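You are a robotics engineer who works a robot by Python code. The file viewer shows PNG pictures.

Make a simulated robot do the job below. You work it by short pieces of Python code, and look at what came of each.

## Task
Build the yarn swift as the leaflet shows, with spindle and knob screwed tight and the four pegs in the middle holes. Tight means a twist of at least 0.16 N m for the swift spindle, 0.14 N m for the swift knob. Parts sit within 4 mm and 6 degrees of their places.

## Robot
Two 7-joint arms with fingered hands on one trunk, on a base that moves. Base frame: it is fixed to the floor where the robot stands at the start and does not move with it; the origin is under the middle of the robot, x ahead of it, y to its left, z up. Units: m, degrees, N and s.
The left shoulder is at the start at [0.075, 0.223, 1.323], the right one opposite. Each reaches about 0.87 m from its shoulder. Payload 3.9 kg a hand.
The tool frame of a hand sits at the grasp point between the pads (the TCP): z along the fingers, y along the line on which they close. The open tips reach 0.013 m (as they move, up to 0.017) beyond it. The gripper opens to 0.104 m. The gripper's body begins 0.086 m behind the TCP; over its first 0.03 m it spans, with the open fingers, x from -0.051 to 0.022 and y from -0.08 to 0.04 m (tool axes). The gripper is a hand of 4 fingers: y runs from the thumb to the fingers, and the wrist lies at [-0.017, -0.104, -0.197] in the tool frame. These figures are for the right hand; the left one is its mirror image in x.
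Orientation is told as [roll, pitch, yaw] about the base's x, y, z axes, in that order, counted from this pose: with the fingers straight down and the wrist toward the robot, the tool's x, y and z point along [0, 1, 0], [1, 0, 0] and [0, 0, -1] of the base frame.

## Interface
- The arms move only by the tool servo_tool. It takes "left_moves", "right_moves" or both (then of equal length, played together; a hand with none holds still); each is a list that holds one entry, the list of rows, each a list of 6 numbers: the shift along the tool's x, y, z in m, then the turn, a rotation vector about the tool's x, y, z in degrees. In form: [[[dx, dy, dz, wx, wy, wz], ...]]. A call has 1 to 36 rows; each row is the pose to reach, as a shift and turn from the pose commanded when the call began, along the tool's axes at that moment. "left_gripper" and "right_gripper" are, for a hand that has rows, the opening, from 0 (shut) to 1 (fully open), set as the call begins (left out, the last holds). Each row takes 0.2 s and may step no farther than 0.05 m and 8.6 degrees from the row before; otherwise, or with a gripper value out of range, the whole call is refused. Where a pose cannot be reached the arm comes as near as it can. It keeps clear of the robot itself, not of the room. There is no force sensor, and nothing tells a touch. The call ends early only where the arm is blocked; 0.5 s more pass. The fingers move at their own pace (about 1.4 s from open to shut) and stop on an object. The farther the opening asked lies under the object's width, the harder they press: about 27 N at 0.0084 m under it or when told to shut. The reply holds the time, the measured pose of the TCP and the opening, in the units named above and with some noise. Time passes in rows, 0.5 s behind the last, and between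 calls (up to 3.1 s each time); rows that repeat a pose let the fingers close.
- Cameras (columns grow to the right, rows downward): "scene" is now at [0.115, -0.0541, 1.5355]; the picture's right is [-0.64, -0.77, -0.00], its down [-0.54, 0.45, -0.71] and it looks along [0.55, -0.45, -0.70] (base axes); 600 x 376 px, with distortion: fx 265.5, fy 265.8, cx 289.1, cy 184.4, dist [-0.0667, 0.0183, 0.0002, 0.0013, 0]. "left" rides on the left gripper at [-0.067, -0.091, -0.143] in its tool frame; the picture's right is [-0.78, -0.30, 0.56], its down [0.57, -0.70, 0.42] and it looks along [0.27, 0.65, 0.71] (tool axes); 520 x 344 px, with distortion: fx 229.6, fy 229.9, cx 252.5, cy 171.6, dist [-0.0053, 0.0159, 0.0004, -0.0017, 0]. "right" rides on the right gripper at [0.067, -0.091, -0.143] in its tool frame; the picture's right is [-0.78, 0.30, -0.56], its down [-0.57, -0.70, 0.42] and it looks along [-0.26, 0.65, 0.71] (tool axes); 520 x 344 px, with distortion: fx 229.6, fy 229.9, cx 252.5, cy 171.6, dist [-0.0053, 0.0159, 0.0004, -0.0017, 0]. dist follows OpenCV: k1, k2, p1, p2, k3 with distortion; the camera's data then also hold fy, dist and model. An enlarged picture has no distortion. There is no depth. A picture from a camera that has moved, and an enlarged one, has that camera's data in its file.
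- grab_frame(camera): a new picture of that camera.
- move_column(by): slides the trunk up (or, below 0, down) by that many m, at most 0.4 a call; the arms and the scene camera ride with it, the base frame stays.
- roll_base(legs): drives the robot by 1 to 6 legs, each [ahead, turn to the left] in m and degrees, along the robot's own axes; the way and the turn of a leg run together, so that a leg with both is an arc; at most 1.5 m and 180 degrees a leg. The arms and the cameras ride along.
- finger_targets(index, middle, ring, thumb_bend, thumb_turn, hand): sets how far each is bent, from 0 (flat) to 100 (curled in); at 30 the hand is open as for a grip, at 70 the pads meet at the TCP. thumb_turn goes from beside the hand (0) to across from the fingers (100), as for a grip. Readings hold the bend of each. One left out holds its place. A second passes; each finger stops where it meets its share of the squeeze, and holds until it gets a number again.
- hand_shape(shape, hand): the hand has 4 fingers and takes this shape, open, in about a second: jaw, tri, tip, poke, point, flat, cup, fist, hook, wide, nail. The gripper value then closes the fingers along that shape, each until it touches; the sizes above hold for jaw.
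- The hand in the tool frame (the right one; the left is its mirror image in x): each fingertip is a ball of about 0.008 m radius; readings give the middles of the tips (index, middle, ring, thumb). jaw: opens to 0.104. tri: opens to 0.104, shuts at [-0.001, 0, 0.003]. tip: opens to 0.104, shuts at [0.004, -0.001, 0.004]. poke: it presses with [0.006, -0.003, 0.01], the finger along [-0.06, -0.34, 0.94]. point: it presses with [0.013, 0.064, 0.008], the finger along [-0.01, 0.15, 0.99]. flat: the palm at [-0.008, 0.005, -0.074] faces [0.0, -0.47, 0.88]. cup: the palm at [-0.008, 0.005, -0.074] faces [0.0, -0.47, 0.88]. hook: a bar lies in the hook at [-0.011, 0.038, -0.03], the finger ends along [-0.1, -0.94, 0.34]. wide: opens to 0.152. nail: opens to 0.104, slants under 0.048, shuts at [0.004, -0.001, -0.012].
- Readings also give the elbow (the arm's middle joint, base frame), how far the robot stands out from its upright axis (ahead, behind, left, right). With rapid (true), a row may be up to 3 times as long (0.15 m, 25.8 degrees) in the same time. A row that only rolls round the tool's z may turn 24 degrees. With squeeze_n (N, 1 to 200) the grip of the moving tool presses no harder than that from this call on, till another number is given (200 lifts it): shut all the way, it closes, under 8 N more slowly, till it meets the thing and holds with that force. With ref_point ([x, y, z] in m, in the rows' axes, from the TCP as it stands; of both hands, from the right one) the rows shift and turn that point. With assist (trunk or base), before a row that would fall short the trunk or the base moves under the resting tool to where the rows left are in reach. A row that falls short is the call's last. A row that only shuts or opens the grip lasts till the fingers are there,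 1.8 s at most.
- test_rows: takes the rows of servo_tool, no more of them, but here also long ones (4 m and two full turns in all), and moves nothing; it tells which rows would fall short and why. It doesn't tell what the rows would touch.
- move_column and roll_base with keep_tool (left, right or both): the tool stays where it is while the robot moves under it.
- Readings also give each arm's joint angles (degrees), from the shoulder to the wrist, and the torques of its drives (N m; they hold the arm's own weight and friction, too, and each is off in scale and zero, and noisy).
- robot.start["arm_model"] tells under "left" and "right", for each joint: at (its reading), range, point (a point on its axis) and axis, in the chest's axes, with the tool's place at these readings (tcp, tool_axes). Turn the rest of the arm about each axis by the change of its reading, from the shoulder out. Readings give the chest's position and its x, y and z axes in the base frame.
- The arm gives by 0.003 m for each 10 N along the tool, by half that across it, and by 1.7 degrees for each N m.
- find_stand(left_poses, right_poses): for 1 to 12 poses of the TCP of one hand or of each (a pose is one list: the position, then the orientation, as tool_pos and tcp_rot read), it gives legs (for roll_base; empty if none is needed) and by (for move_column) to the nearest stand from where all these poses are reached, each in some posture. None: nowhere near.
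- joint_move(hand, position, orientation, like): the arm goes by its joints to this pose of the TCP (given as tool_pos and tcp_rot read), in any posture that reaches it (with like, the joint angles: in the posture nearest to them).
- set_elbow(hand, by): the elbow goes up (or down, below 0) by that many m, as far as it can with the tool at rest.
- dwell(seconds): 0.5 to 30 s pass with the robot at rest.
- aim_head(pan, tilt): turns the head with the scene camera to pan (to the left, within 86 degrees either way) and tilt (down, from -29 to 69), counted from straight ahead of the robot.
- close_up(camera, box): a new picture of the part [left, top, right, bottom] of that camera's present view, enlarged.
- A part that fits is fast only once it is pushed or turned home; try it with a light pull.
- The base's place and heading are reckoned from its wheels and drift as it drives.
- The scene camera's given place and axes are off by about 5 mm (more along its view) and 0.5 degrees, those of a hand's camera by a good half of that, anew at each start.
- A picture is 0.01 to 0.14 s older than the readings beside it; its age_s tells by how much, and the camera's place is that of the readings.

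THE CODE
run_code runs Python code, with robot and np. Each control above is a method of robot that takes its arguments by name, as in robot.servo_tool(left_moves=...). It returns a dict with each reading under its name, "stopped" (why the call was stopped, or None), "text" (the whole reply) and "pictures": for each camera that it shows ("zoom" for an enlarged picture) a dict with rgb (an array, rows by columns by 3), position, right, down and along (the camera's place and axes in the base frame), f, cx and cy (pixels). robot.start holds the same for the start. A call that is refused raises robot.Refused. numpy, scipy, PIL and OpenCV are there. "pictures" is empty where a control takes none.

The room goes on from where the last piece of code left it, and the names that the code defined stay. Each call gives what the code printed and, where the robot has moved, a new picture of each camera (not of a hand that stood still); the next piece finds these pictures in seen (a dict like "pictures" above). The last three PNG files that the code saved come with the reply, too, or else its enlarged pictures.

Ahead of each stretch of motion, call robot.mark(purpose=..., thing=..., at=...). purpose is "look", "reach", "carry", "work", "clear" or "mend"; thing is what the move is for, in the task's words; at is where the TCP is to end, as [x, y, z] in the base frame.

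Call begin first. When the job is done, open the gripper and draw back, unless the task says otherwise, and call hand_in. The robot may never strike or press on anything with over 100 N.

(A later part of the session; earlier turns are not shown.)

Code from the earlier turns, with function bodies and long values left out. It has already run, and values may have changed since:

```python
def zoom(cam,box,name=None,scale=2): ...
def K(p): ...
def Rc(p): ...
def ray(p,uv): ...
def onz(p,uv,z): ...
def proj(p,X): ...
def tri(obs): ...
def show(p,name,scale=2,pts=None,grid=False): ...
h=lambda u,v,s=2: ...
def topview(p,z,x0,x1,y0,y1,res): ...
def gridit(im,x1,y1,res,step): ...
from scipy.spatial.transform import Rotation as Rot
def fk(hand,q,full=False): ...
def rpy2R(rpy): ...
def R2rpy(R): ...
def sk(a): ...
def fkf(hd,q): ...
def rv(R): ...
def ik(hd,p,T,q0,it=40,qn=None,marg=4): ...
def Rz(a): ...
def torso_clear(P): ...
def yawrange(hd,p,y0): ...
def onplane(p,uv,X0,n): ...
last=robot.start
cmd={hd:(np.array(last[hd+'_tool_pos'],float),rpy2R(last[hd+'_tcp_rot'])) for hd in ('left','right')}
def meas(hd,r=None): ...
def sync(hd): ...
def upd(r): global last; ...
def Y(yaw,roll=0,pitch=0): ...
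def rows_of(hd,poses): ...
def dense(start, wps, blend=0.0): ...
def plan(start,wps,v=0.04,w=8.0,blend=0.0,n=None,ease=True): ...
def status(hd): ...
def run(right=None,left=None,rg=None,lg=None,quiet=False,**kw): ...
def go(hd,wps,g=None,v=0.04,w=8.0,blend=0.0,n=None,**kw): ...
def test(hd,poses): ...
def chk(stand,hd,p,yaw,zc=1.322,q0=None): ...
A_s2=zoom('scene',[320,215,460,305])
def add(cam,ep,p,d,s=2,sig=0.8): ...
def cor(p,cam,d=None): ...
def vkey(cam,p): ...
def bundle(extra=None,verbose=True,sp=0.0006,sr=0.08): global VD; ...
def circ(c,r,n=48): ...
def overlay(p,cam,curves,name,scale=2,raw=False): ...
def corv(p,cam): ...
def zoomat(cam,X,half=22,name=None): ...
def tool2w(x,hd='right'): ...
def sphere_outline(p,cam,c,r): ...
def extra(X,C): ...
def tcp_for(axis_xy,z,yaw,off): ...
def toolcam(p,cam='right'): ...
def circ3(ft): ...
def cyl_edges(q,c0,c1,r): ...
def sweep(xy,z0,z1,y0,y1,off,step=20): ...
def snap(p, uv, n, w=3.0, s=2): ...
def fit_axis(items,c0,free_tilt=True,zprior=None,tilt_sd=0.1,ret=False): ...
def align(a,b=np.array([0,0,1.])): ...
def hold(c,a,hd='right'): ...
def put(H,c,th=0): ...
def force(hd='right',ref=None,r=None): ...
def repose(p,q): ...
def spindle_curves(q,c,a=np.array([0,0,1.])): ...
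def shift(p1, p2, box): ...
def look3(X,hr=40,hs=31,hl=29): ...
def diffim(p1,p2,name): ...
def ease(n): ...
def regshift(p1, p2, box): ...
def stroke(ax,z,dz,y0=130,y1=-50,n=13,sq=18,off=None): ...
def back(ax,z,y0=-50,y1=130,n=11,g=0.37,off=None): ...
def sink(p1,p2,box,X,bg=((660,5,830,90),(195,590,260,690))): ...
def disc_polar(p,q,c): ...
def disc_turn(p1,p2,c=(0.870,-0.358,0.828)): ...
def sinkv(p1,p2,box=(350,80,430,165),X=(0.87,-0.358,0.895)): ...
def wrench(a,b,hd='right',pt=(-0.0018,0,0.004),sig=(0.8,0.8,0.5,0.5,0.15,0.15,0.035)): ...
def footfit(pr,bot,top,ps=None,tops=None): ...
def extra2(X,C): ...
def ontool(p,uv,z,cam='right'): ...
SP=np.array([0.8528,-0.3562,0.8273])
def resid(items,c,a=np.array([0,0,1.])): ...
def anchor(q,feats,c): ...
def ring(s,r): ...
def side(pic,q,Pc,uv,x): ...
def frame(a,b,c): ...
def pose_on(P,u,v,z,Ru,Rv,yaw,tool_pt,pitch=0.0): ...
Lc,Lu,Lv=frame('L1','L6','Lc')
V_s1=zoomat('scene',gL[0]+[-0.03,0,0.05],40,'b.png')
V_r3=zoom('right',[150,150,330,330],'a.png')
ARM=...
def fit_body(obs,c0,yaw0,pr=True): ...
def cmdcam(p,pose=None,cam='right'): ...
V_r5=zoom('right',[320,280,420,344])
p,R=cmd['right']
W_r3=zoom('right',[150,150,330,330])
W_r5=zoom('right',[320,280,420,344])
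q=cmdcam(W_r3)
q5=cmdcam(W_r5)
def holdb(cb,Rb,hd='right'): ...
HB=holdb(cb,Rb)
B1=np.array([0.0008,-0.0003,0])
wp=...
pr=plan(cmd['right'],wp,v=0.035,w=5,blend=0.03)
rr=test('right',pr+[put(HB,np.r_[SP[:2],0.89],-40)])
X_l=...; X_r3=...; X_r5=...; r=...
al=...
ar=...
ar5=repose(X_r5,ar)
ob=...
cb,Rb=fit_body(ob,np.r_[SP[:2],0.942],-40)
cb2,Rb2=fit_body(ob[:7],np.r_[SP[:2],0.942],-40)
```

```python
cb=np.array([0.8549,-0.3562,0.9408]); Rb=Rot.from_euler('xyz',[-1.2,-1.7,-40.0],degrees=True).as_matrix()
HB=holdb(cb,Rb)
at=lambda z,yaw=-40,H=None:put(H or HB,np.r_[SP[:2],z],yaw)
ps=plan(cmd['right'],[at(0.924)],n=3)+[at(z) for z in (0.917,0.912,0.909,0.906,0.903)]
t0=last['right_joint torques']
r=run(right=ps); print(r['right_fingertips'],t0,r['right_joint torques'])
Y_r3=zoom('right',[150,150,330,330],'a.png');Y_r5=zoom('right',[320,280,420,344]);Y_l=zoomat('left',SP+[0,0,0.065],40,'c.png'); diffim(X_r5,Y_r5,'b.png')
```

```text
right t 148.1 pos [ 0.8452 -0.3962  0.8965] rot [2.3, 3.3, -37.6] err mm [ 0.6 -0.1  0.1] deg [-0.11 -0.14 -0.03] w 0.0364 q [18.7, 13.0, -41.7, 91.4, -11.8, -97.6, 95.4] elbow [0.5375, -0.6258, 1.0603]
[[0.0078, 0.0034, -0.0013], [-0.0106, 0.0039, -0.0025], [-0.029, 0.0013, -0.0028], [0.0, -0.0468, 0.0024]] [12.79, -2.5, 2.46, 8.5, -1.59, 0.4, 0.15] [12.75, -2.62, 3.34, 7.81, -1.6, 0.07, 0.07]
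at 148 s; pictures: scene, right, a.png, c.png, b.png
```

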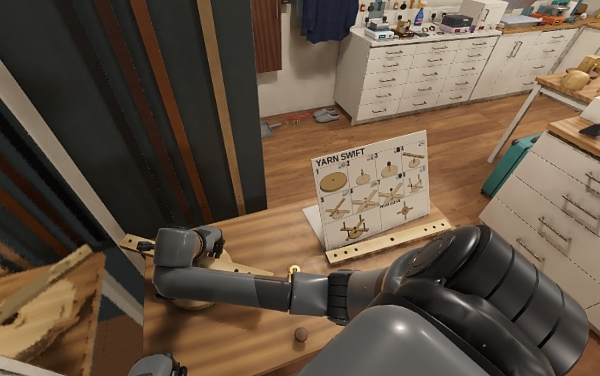

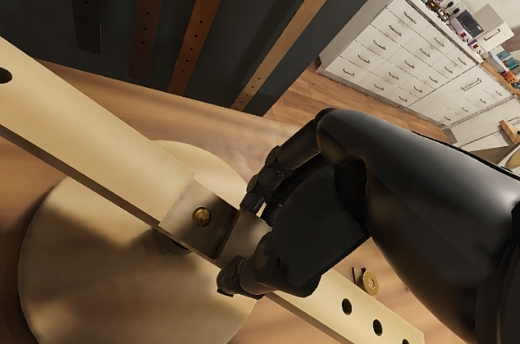

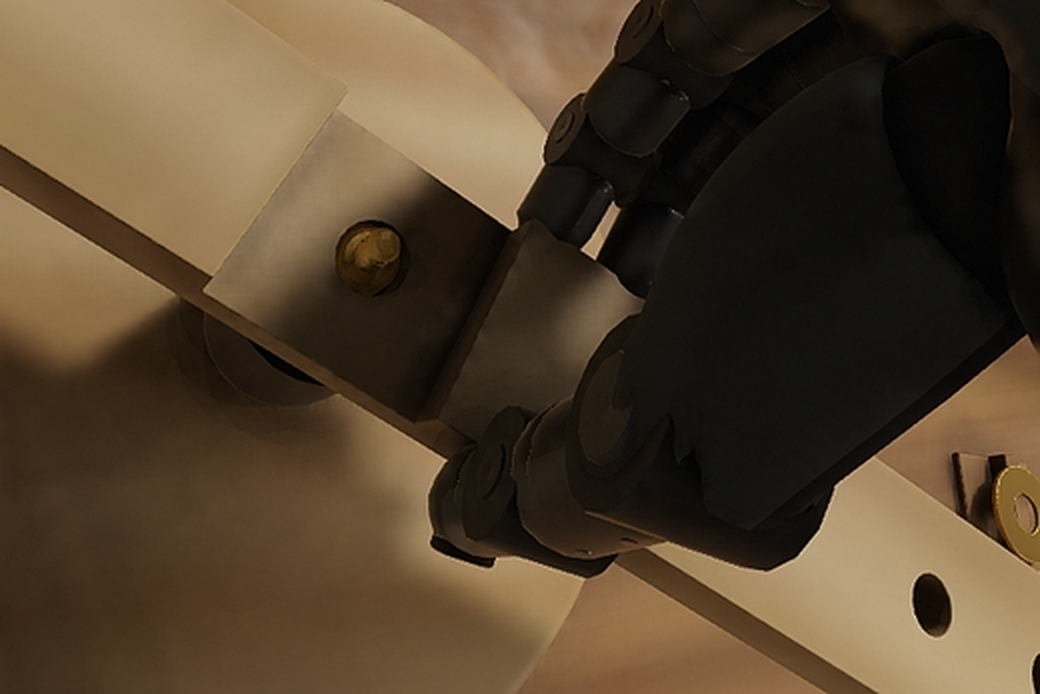

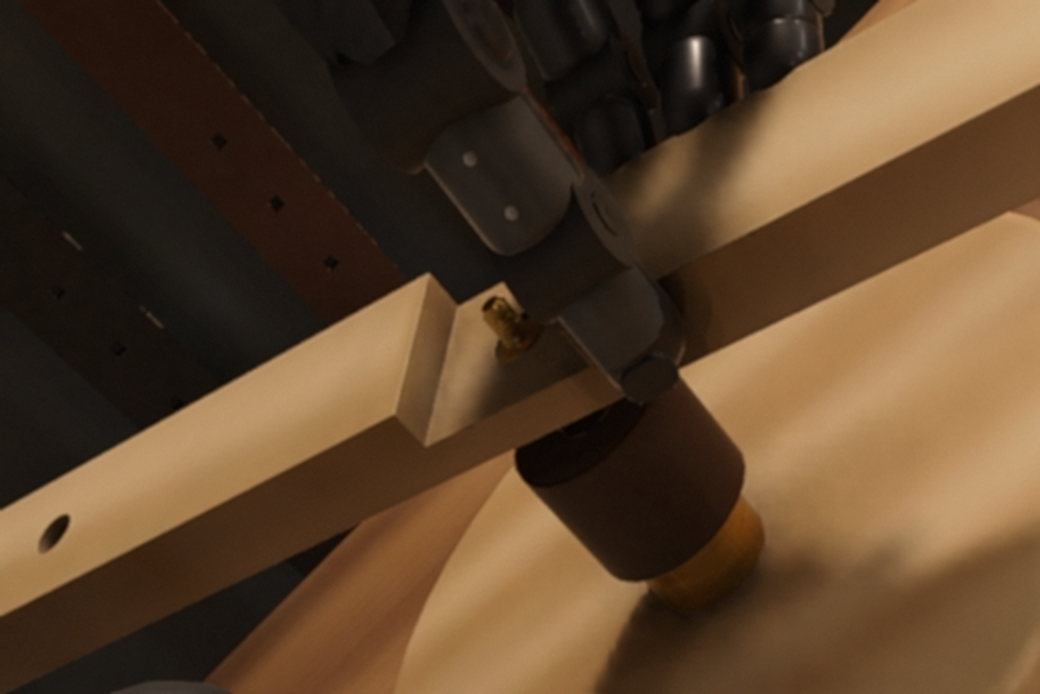

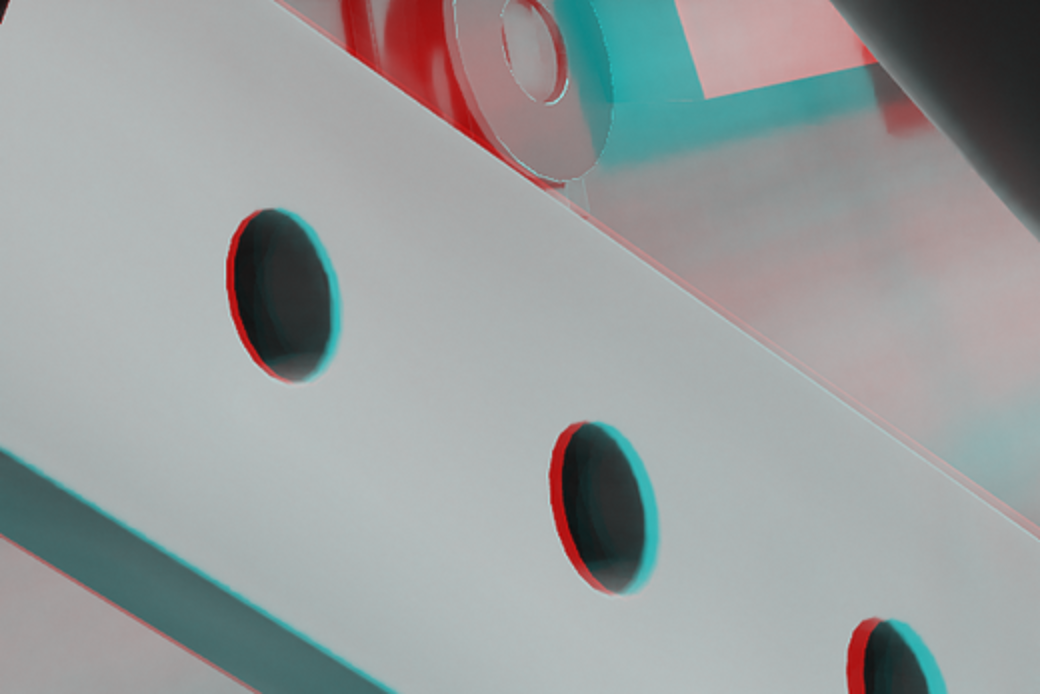

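```python
r=run(right=[at(z) for z in (0.898,0.894,0.8908)]); print(r['right_fingertips'],r['right_joint torques'])
robot.mark(purpose='clear',thing='lower swift arm',at=[0.84,-0.40,0.95])
r=upd(robot.finger_targets(hand='right',index=60,middle=60,ring=60,thumb_bend=33)); print(r['right_fingertips'],r['right_bend'])
Z_r3=zoom('right',[150,150,330,330],'a.png');Z_r5=zoom('right',[320,280,420,344]);Z_l=zoomat('left',SP+[0,0,0.065],40,'c.png'); diffim(Y_r5,Z_r5,'b.png')
bundle(extra2,verbose=['Uc','U1','U6'],sp=0.0008); Uc,Uu,Uv=frame('U1','U6','Uc')
# leaflet foot line in the upper arm's frame
for pic,cam,uv in [(V_s1,'scene',(5,250)),(V_s1,'scene',(200,195)),(V_s1,'scene',(400,122)),(V_s1,'scene',(650,12)),(A_s2,'scene',(68,302)),(A_s2,'scene',(890,5))]:
    X=onz(corv(pic,cam),h(*uv),0.803); print(X,'u,v',round((X-Uc)@Uu,4),round((X-Uc)@Uv,4))
```

```text
right t 149.0 pos [ 0.8465 -0.3958  0.8857] rot [2.3, 3.3, -37.5] err mm [1.9 0.3 1.5] deg [-0.11 -0.14  0.07] w 0.0364 q [18.3, 12.9, -42.0, 89.9, -12.1, -95.9, 96.0] elbow [0.5359, -0.6257, 1.0566]
[[0.0078, 0.0034, -0.0013], [-0.0106, 0.0039, -0.0025], [-0.029, 0.0013, -0.0028], [0.0, -0.0468, 0.0024]] [11.59, -1.05, 3.99, 7.24, -1.54, -0.14, 0.12]
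[[0.0093, 0.0213, 0.0028], [-0.011, 0.0213, 0.0048], [-0.0306, 0.0211, 0.0], [-0.0105, -0.0551, 0.0007]] [60.0, 60.0, 60.0, 34.0, 100.0]
scene [-0.7 -0.3 -6.9] [0.17 0.11 0.07] sd [2.  1.9 1.7] [0.12 0.13 0.11]
left [-2.1  1.2 -0.9] [-0.38  0.06  0.02] sd [1.7 1.6 1.4] [0.21 0.19 0.14]
right [-1.2  1.1  6.6] [-0.23 -0.41  0.15] sd [0.6 0.6 1. ] [0.1 0.1 0.1]
odo [-0.0133  0.003   0.0039] Z [0.8198 0.9258] [0.0012 0.0015] rms px 0.33424214769602756
  worst scene 0 Lnotch_fl [-1.7  0.1]
  worst scene 0 Lflb [ 0.1 -1.3]
  worst right 0 sptip [1.1 0.2]
  worst right 1 sptip [ 1.  -0.2]
  worst scene 0 hfl [-0.4 -0.8]
Uc [ 0.6984 -0.9466  0.8198] [1.2 1.4 1.2]
U1 [ 0.723  -0.7477  0.8198] [0.8 0.7 1.2]
U6 [ 0.6735 -1.1447  0.8198] [1.2 1.6 1.2]
[ 0.7624 -0.7384  0.803 ] u,v 0.0377 0.2144
[ 0.7517 -0.8129  0.803 ] u,v 0.0363 0.1392
[ 0.7461 -0.8968  0.803 ] u,v 0.0412 0.0552
[ 0.7455 -1.0141  0.803 ] u,v 0.0551 -0.0613
[ 0.763  -0.7362  0.803 ] u,v 0.038 0.2167
[ 0.7357 -1.1422  0.803 ] u,v 0.0612 -0.1895
at 150 s; pictures: scene, right, a.png, c.png, b.png
```

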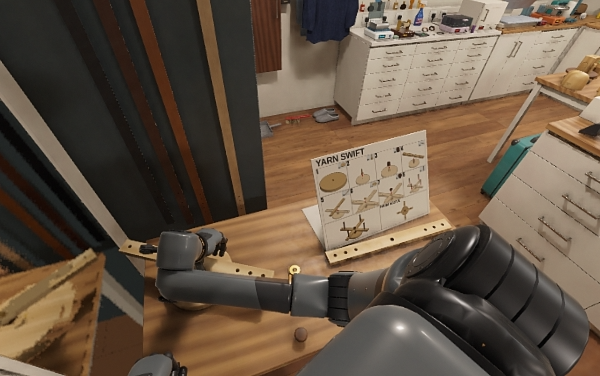

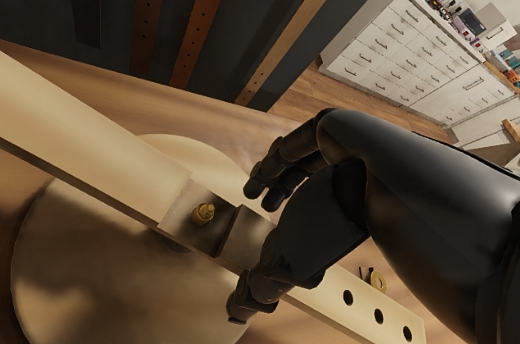

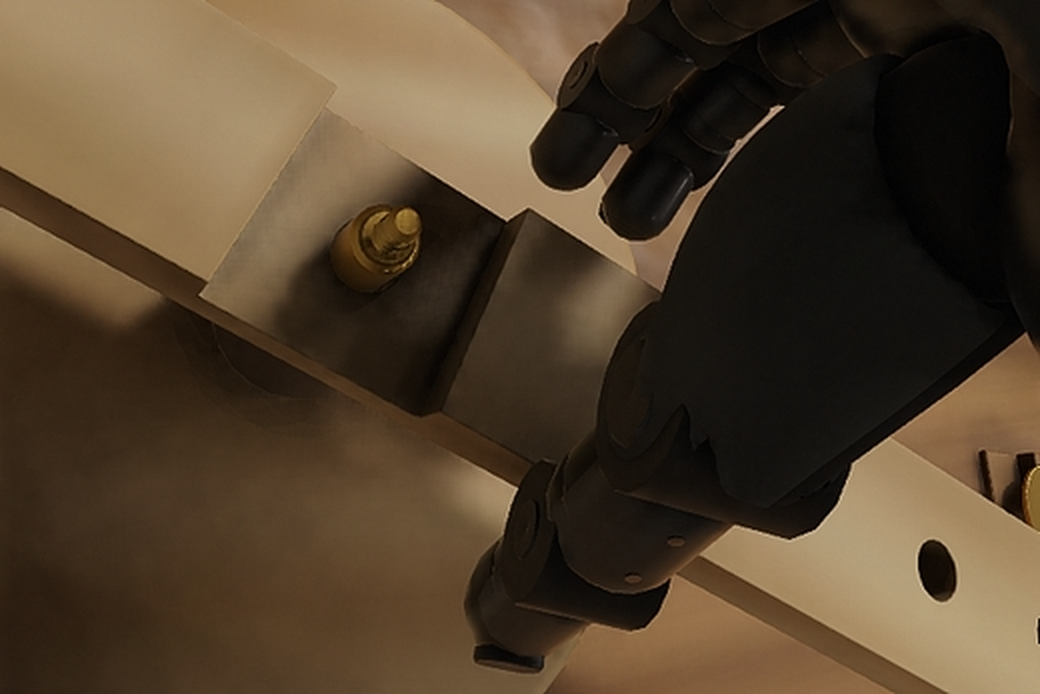

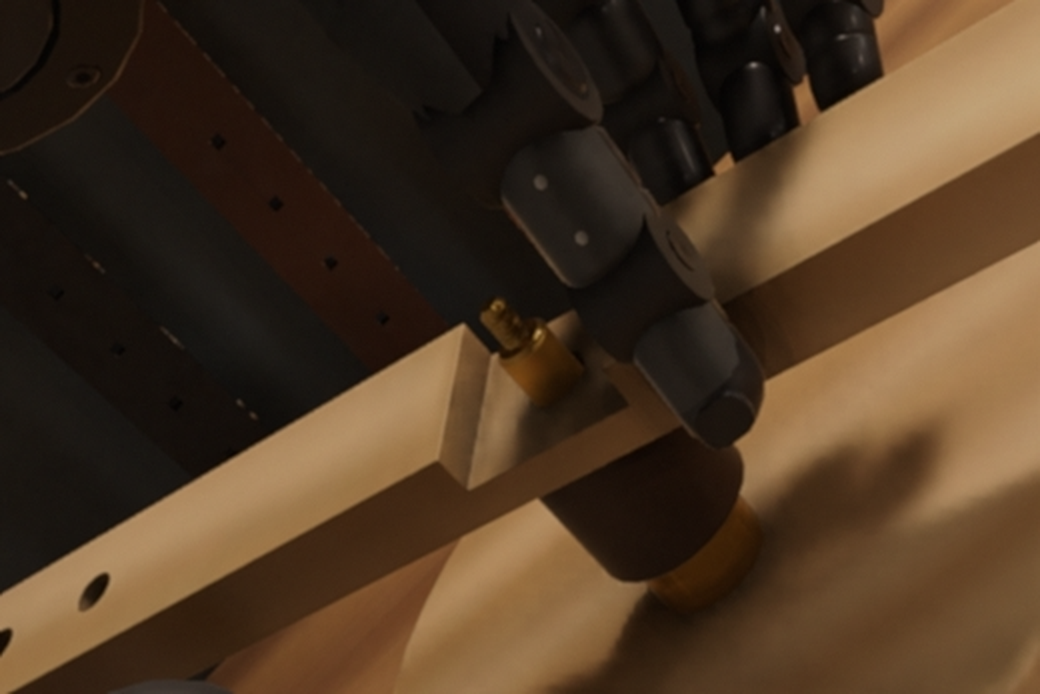

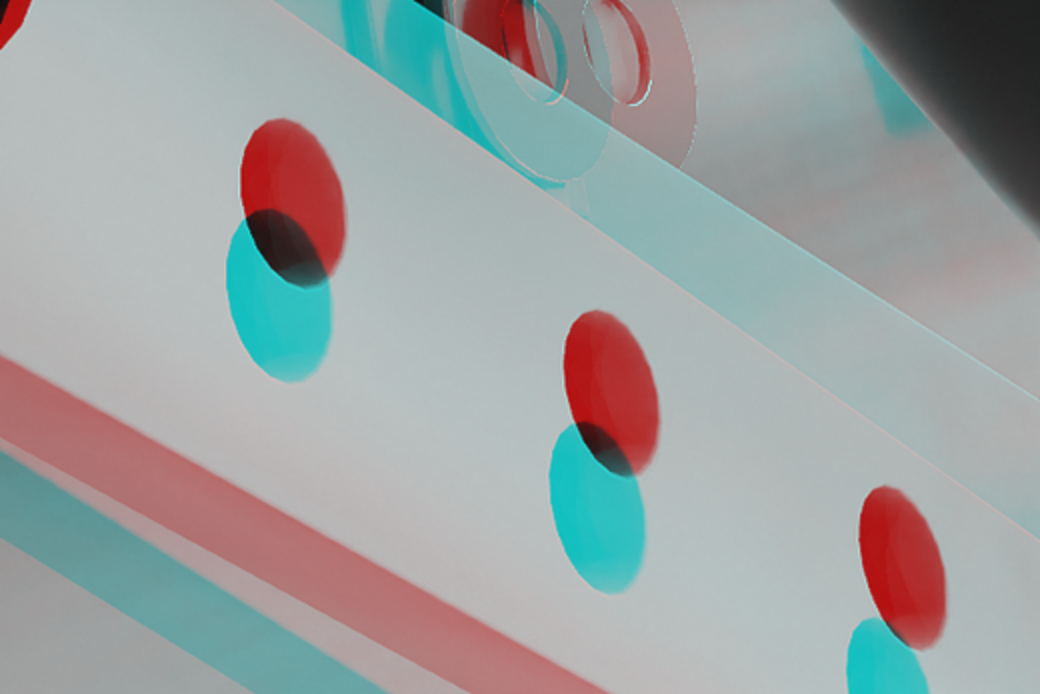

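```python
yawU=float(np.degrees(np.arctan2(Uu[1],Uu[0])))
gU=pose_on(Uc,0,-0.041,0.8112,Uu,Uv,yawU,(0,0,0.004)); print(gU[0],yawU)
p,R=cmd['right']
r=go('right',[(p+[0,0,0.065],Y(-36))],v=0.035)
robot.mark(purpose='reach',thing='upper swift arm',at=[float(x) for x in gU[0]])
r=upd(robot.hand_shape(shape='jaw',hand='right'))
pr=plan(cmd['right'],[((0.73,-0.72,0.97),Y(-18)),(gU[0]+[0,0.03,0.11],gU[1]),(gU[0]+[0,0,0.055],gU[1])],blend=0.03,v=0.048)
rr=test('right',pr+[gU])
if 'every row' in rr['text']:
    r=run(right=pr,rg=0.5,squeeze_n=200); print(r['right_fingertips'])
    AA_r=zoom('right',[110,120,290,300],'a.png'); AA_r2=zoom('right',[280,255,420,344]); AA_s=zoomat('scene',SP+[0,0,0.06],62,'b.png'); AA_l=zoomat('left',SP+[0,0,0.065],40,'c.png')
```

```text
[ 0.6934 -0.9872  0.8152] -7.1107457579939695
right t 151.2 pos [ 0.8456 -0.3975  0.9495] rot [0.2, 0.1, -36.0] err mm [ 1.  -1.4  0.3] deg [ 0.22 -0.04 -0.  ] w 0.0631 q [21.8, 13.5, -42.0, 96.6, -12.9, -105.8, 91.3] elbow [0.554, -0.623, 1.0639]
every row is in reach
right fingertips at the last pose, as now bent (base frame): [[0.752, -0.983, 0.813], [0.75, -1.006, 0.812], [0.744, -1.028, 0.814], [0.634, -0.98, 0.814]]
right t 155.6 pos [ 0.693  -0.9867  0.8718] rot [0.2, 0.0, -7.1] err mm [-0.4  0.5  1.6] deg [ 0.2  -0.02  0.01] w 0.0517 q [-47.4, 46.5, 24.1, 100.1, 61.6, -33.9, -3.6] elbow [0.292, -0.8537, 1.1966]
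[[0.0102, 0.0341, 0.0039], [-0.0105, 0.0334, 0.0045], [-0.0313, 0.0347, 0.0011], [0.0003, -0.0342, 0.0027]]
at 156 s; pictures: scene, right, a.png, b.png, c.png
```

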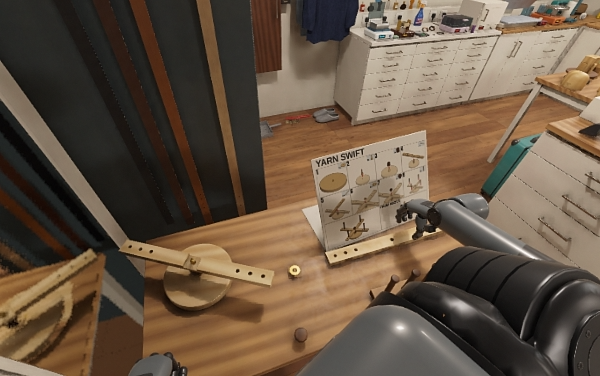

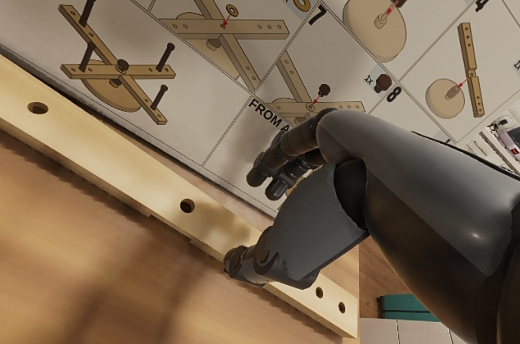

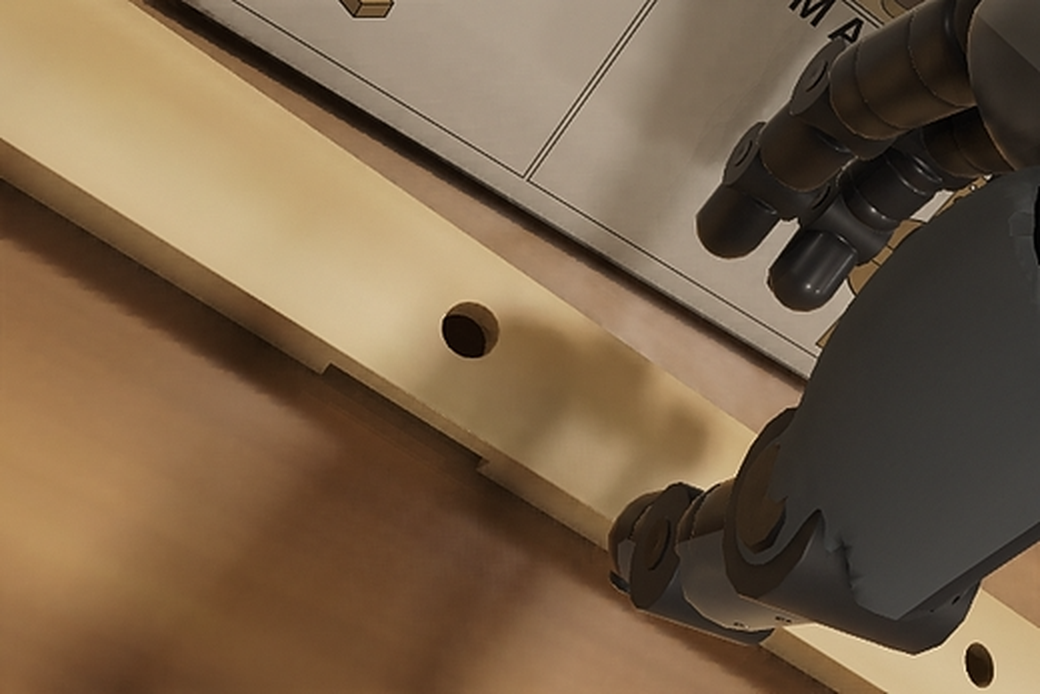

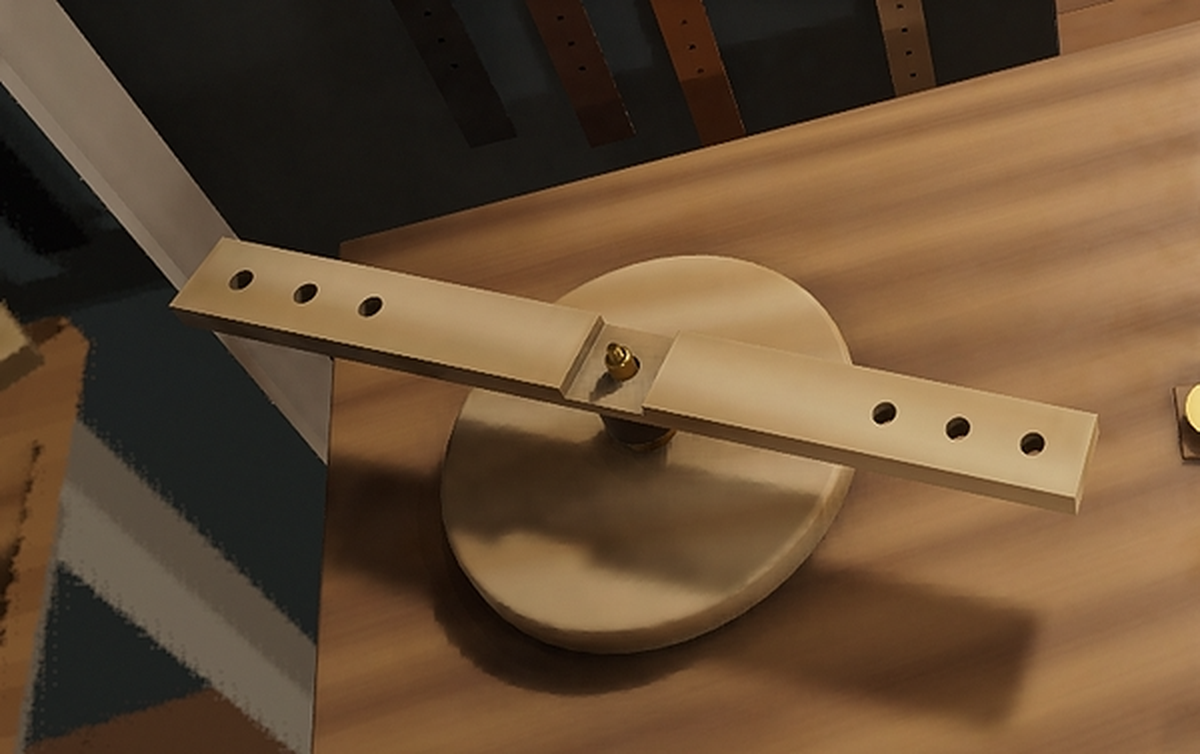

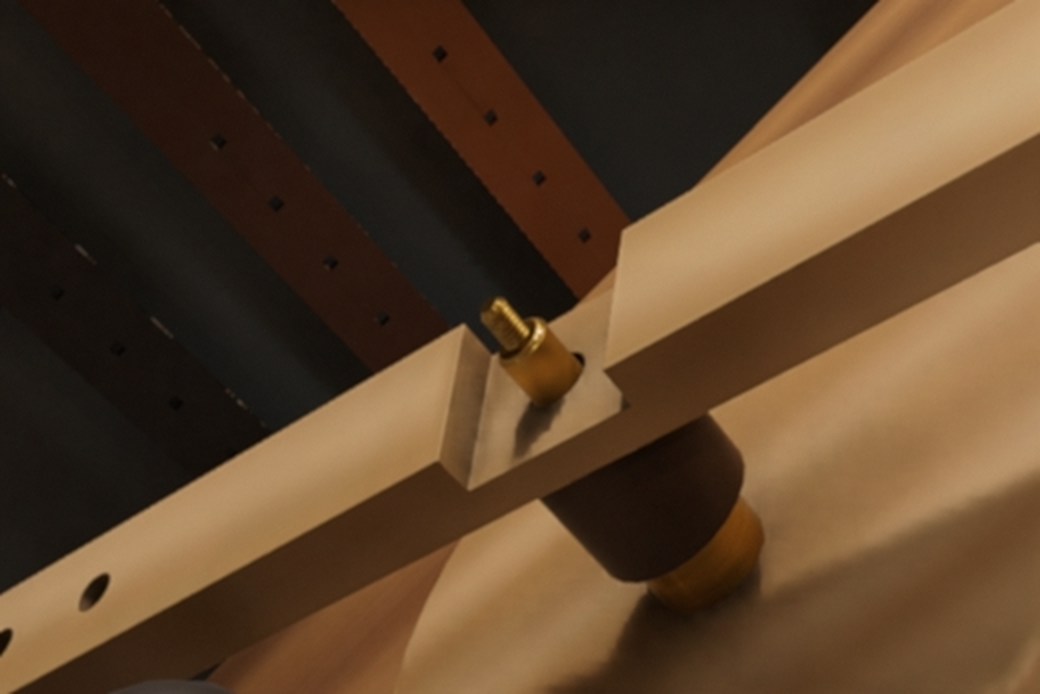

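```python
al=anchor(corv(AA_l,'left'),[(h(491,307),'p',0,0.0747)],SP); as_=anchor(corv(AA_s,'scene'),[(h(615,349),'p',0,0.0747)],SP)
ob=[(as_,h(*uv),n) for n,uv in dict(h1=(241,280),h2=(305,293),h3=(370,306),h4=(884,412),h5=(958,428),h6=(1032,443),Efl=(224,237),Enl=(170,305),Efr=(1098,414),Enr=(1077,499),fl=(601,315),nl=(560,388),nr=(643,405)).items()]
ob+=[(al,h(*uv),n) for n,uv in dict(fl=(464,324),nl=(438,460),nlf=(470,490),fr=(622,232),nr=(603,370),nrf=(628,406),h3=(94,591)).items()]
cL,RL=fit_body(ob,np.r_[SP[:2],0.891],-36)
q=cmdcam(AA_r); X=onz(q,h(470,329),0.8198); print('Uc by cmd',X,X-Uc)
q=corv(AA_r,'right'); X=onz(q,h(470,329),0.8198); print('Uc by reading',X,X-Uc)
for uv in [(400,130),(600,272),(790,385)]:
    X=onz(q,h(*uv),0.8023); print('leaflet u,v',round((X-Uc)@Uu,4),round((X-Uc)@Uv,4))
for uv,z in [((323,373),0.8023),((330,364),0.811),((476,470),0.8023),((484,459),0.811)]:
    X=onz(q,h(*uv),z); print('notch u,v',round((X-Uc)@Uu,4),round((X-Uc)@Uv,4))
```

```text
anchor shift mm [-0.72  0.67] res [-0.  0.]
anchor shift mm [-1.15 -0.54] res [-0.1 -0.1]
body [ 0.8543 -0.3568  0.8903] +- [0.29 0.1  0.23] rpy [  0.43  -0.83 -37.27] +- [0.11 0.42 0.07] res [ 0.5 -0.   0.7  0.1  0.8  0.4  0.9  0.6  0.6  0.2  0.8  0.4 -0.6 -0.   0.3  0.3 -0.3  0.2 -0.8 -1.2  0.1 -0.6  0.7  0.1  0.4  0.3 -0.7  0.5  0.2
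 -0.3 -1.1 -0.2 -1.   0.9 -0.5  0.6  1.1 -0.7 -0.  -0.3]
Uc by cmd [ 0.7017 -0.9473  0.8198] [ 0.0032 -0.0008  0.    ]
Uc by reading [ 0.7036 -0.9458  0.8198] [0.0052 0.0008 0.    ]
leaflet u,v 0.051 0.0419
leaflet u,v 0.0489 -0.0238
leaflet u,v 0.0531 -0.0928
notch u,v -0.0139 0.022
notch u,v -0.0146 0.0221
notch u,v -0.0157 -0.0189
notch u,v -0.0157 -0.0175
at 156 s; pictures: none, as the robot has not moved
```

```python
AA_r3=zoom('right',[0,60,100,140],'a.png'); show(AA_r2,'b.png'); AA_s2=zoom('scene',[320,215,460,305],'c.png')
```

```text
at 156 s; pictures: a.png, b.png, c.png
```

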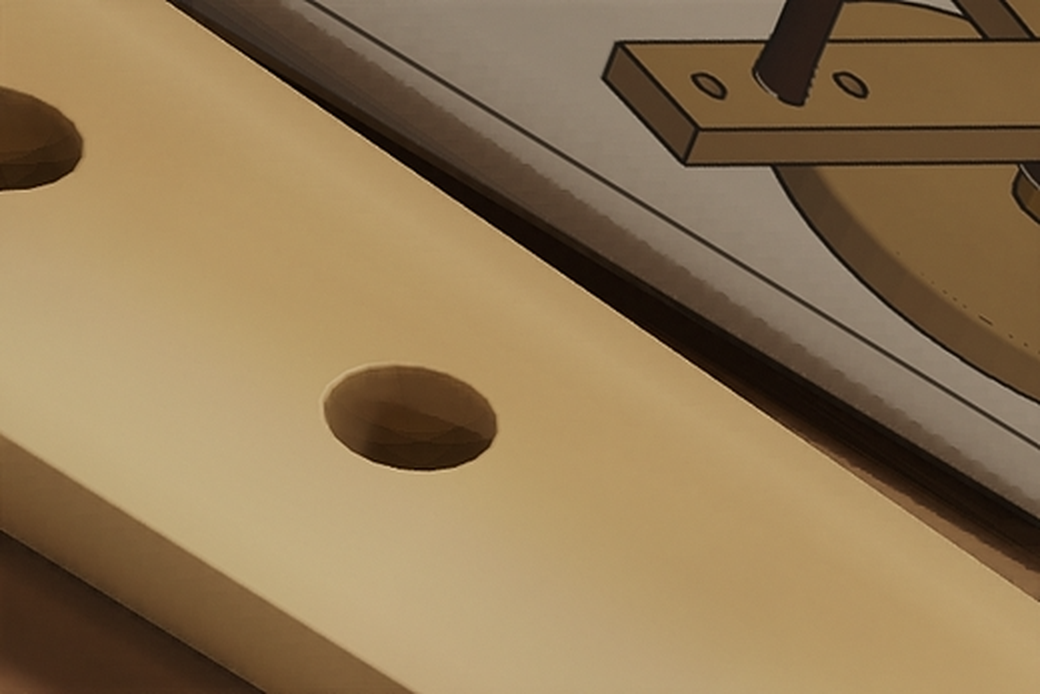

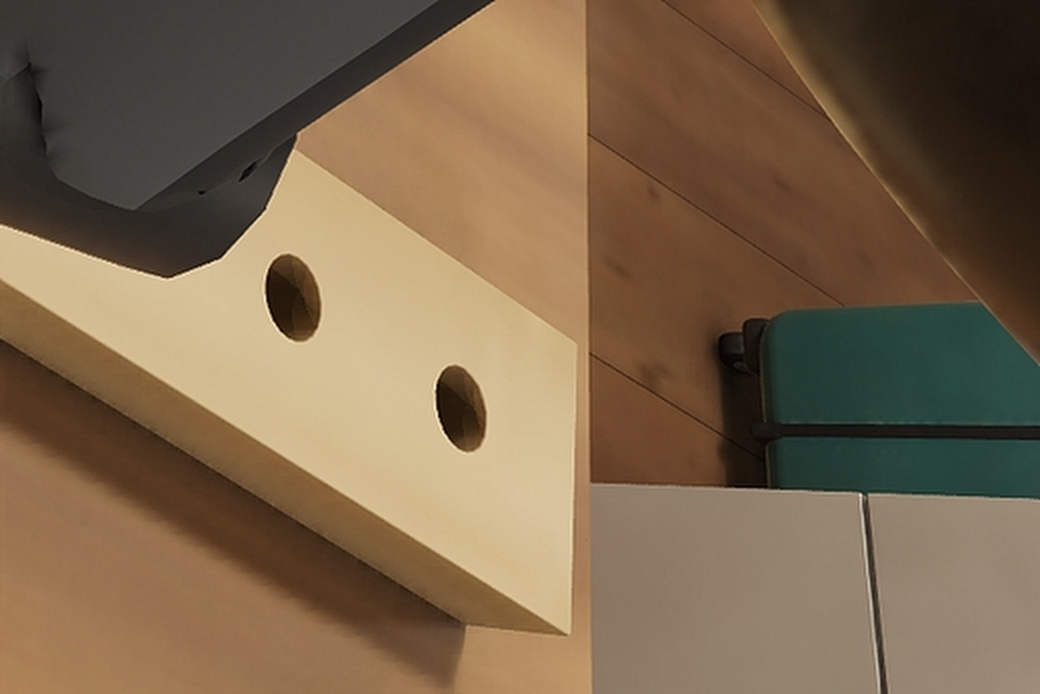

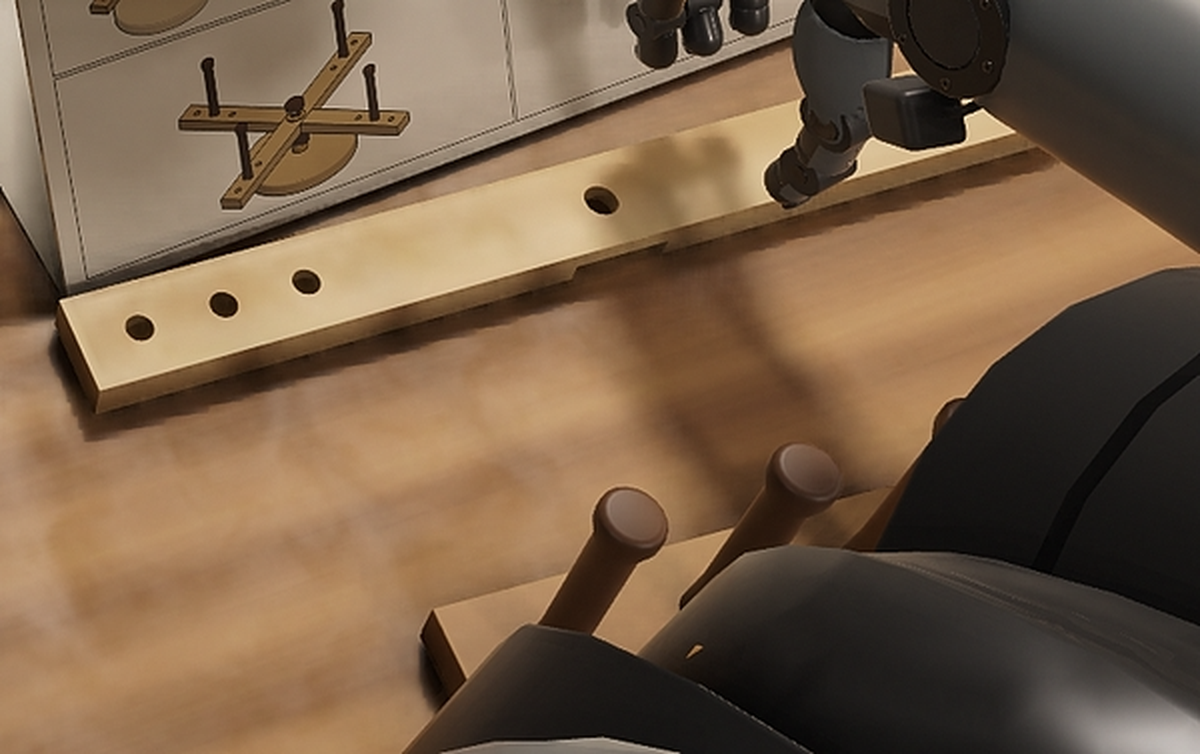

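```python
pose=(cmd['right'][0]+[0,0.0002,0.0008],cmd['right'][1])
q,q2,q3=[cmdcam(p,pose) for p in (AA_r,AA_r2,AA_r3)]
ob=[(q,h(470,329),'ct'),(q2,h(293,297),'h5'),(q2,h(461,408),'h6'),(q2,h(577,343),'Efr'),(q2,h(570,635),'Enr'),(q3,h(409,416),'h3')]
cU,RU=fit_body(ob,Uc,-8)
qs4=corv(AA_s2,'scene')
for n,uv in dict(ct=(601,200),h3=(306,282),h1=(140,327)).items(): print(n,onz(qs4,h(*uv),0.8198),cU+RU@np.array(ARM[n]))
pts={n:onz(qq,uv,0.8198) for qq,uv,n in ob}
Uv=pts['h3']-pts['h6'];Uv/=np.linalg.norm(Uv);Uu=np.array([Uv[1],-Uv[0],0]);Uc=pts['ct']; yawU=float(np.degrees(np.arctan2(Uu[1],Uu[0]))); print(Uc,yawU)
gU=pose_on(Uc,0,-0.041,0.8107,Uu,Uv,yawU,(0,0,0.004)); print(gU[0])
r=go('right',[(gU[0]+[0,0,0.03],gU[1]),gU],v=0.018,blend=0.008); print(r['right_fingertips'],r['right_joint torques'])
AB_r=zoom('right',[130,130,310,310],'a.png')
```

```text
body [ 0.7024 -0.9473  0.8191] +- [0.12 0.19 0.18] rpy [-0.39 -0.07 -8.91] +- [0.09 0.42 0.05] res [-0.1 -0.1 -0.1  0.   0.3  0.1 -0.1  0.8 -0.  -0.7 -0.   0. ]
ct [ 0.7041 -0.9468  0.8198] [ 0.7024 -0.9473  0.8191]
h3 [ 0.7237 -0.8181  0.8198] [ 0.7225 -0.8189  0.8182]
h1 [ 0.7345 -0.7494  0.8198] [ 0.7334 -0.7498  0.8177]
[ 0.702  -0.9473  0.8198] -8.726253231944
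[ 0.6958 -0.9878  0.8147]
right t 157.1 pos [ 0.696  -0.9874  0.8149] rot [0.2, 0.0, -8.7] err mm [0.2 0.4 0.2] deg [ 0.2  -0.03  0.03] w 0.0517 q [-40.4, 44.1, 17.9, 91.0, 59.1, -29.6, -5.5] elbow [0.3115, -0.8396, 1.1651]
[[0.0102, 0.0341, 0.0039], [-0.0105, 0.0334, 0.0045], [-0.0313, 0.0347, 0.0011], [0.0003, -0.0342, 0.0027]] [-0.56, 11.05, 7.65, 3.87, -0.59, 0.9, 0.06]
at 157 s; pictures: scene, right, a.png
```

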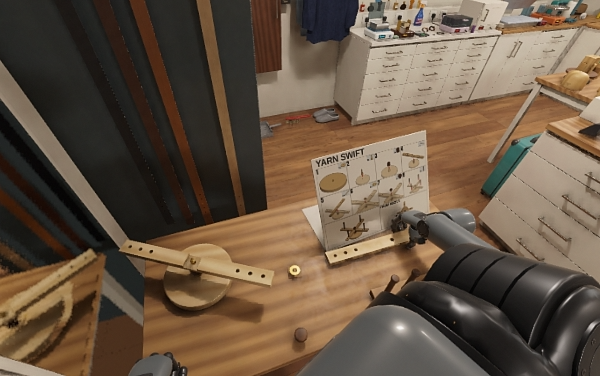

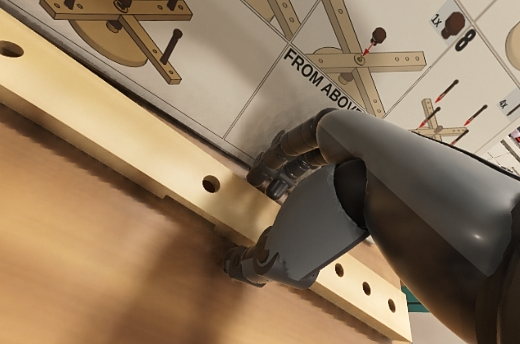

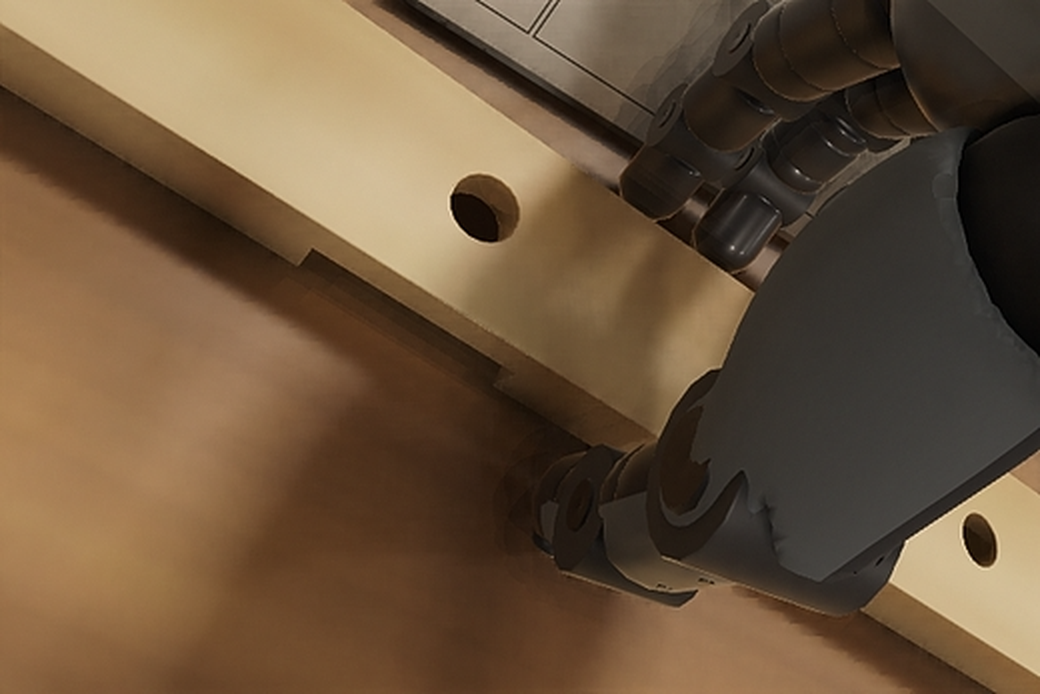

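```python
g2=(gU[0]-0.0005*Uu,Rz(2.0)@gU[1])
r=run(right=[g2]*5,rg=0.0,squeeze_n=200); print(r['right_fingertips'])
AC0=zoom('right',[130,130,310,310])
robot.mark(purpose='carry',thing='upper swift arm',at=[0.886,-0.381,0.886])
r=go('right',[(g2[0]-0.004*Uu+[0,0,0.028],g2[1])],v=0.011); print(r['right_fingertips'])
AC_r=zoom('right',[130,130,310,310],'a.png'); AC_r2=zoom('right',[305,245,425,335],'b.png'); AC_r3=zoom('right',[0,10,100,90],'c.png')
```

```text
right t 158.5 pos [ 0.6955 -0.9874  0.8144] rot [0.1, 0.0, -6.7] err mm [ 0.2  0.3 -0.3] deg [ 0.1  -0.01  0.03] w 0.0319 q [-40.8, 45.4, 17.4, 90.5, 62.8, -29.0, -9.1] elbow [0.3114, -0.848, 1.1709]
[[0.0088, 0.025, 0.0043], [-0.0111, 0.0254, 0.0037], [-0.0322, 0.0243, 0.0007], [-0.0007, -0.026, 0.0028]]
right t 159.5 pos [ 0.691  -0.9871  0.8429] rot [-0.1, -0.1, -6.8] err mm [-0.4  0.   0.2] deg [-0.11 -0.09 -0.07] w 0.0306 q [-44.9, 45.9, 20.8, 96.1, 61.6, -31.2, -6.0] elbow [0.298, -0.849, 1.1886]
[[0.0088, 0.025, 0.0043], [-0.0109, 0.024, 0.004], [-0.0322, 0.0243, 0.0007], [-0.0007, -0.026, 0.0028]]
at 160 s; pictures: scene, right, a.png, b.png, c.png
```

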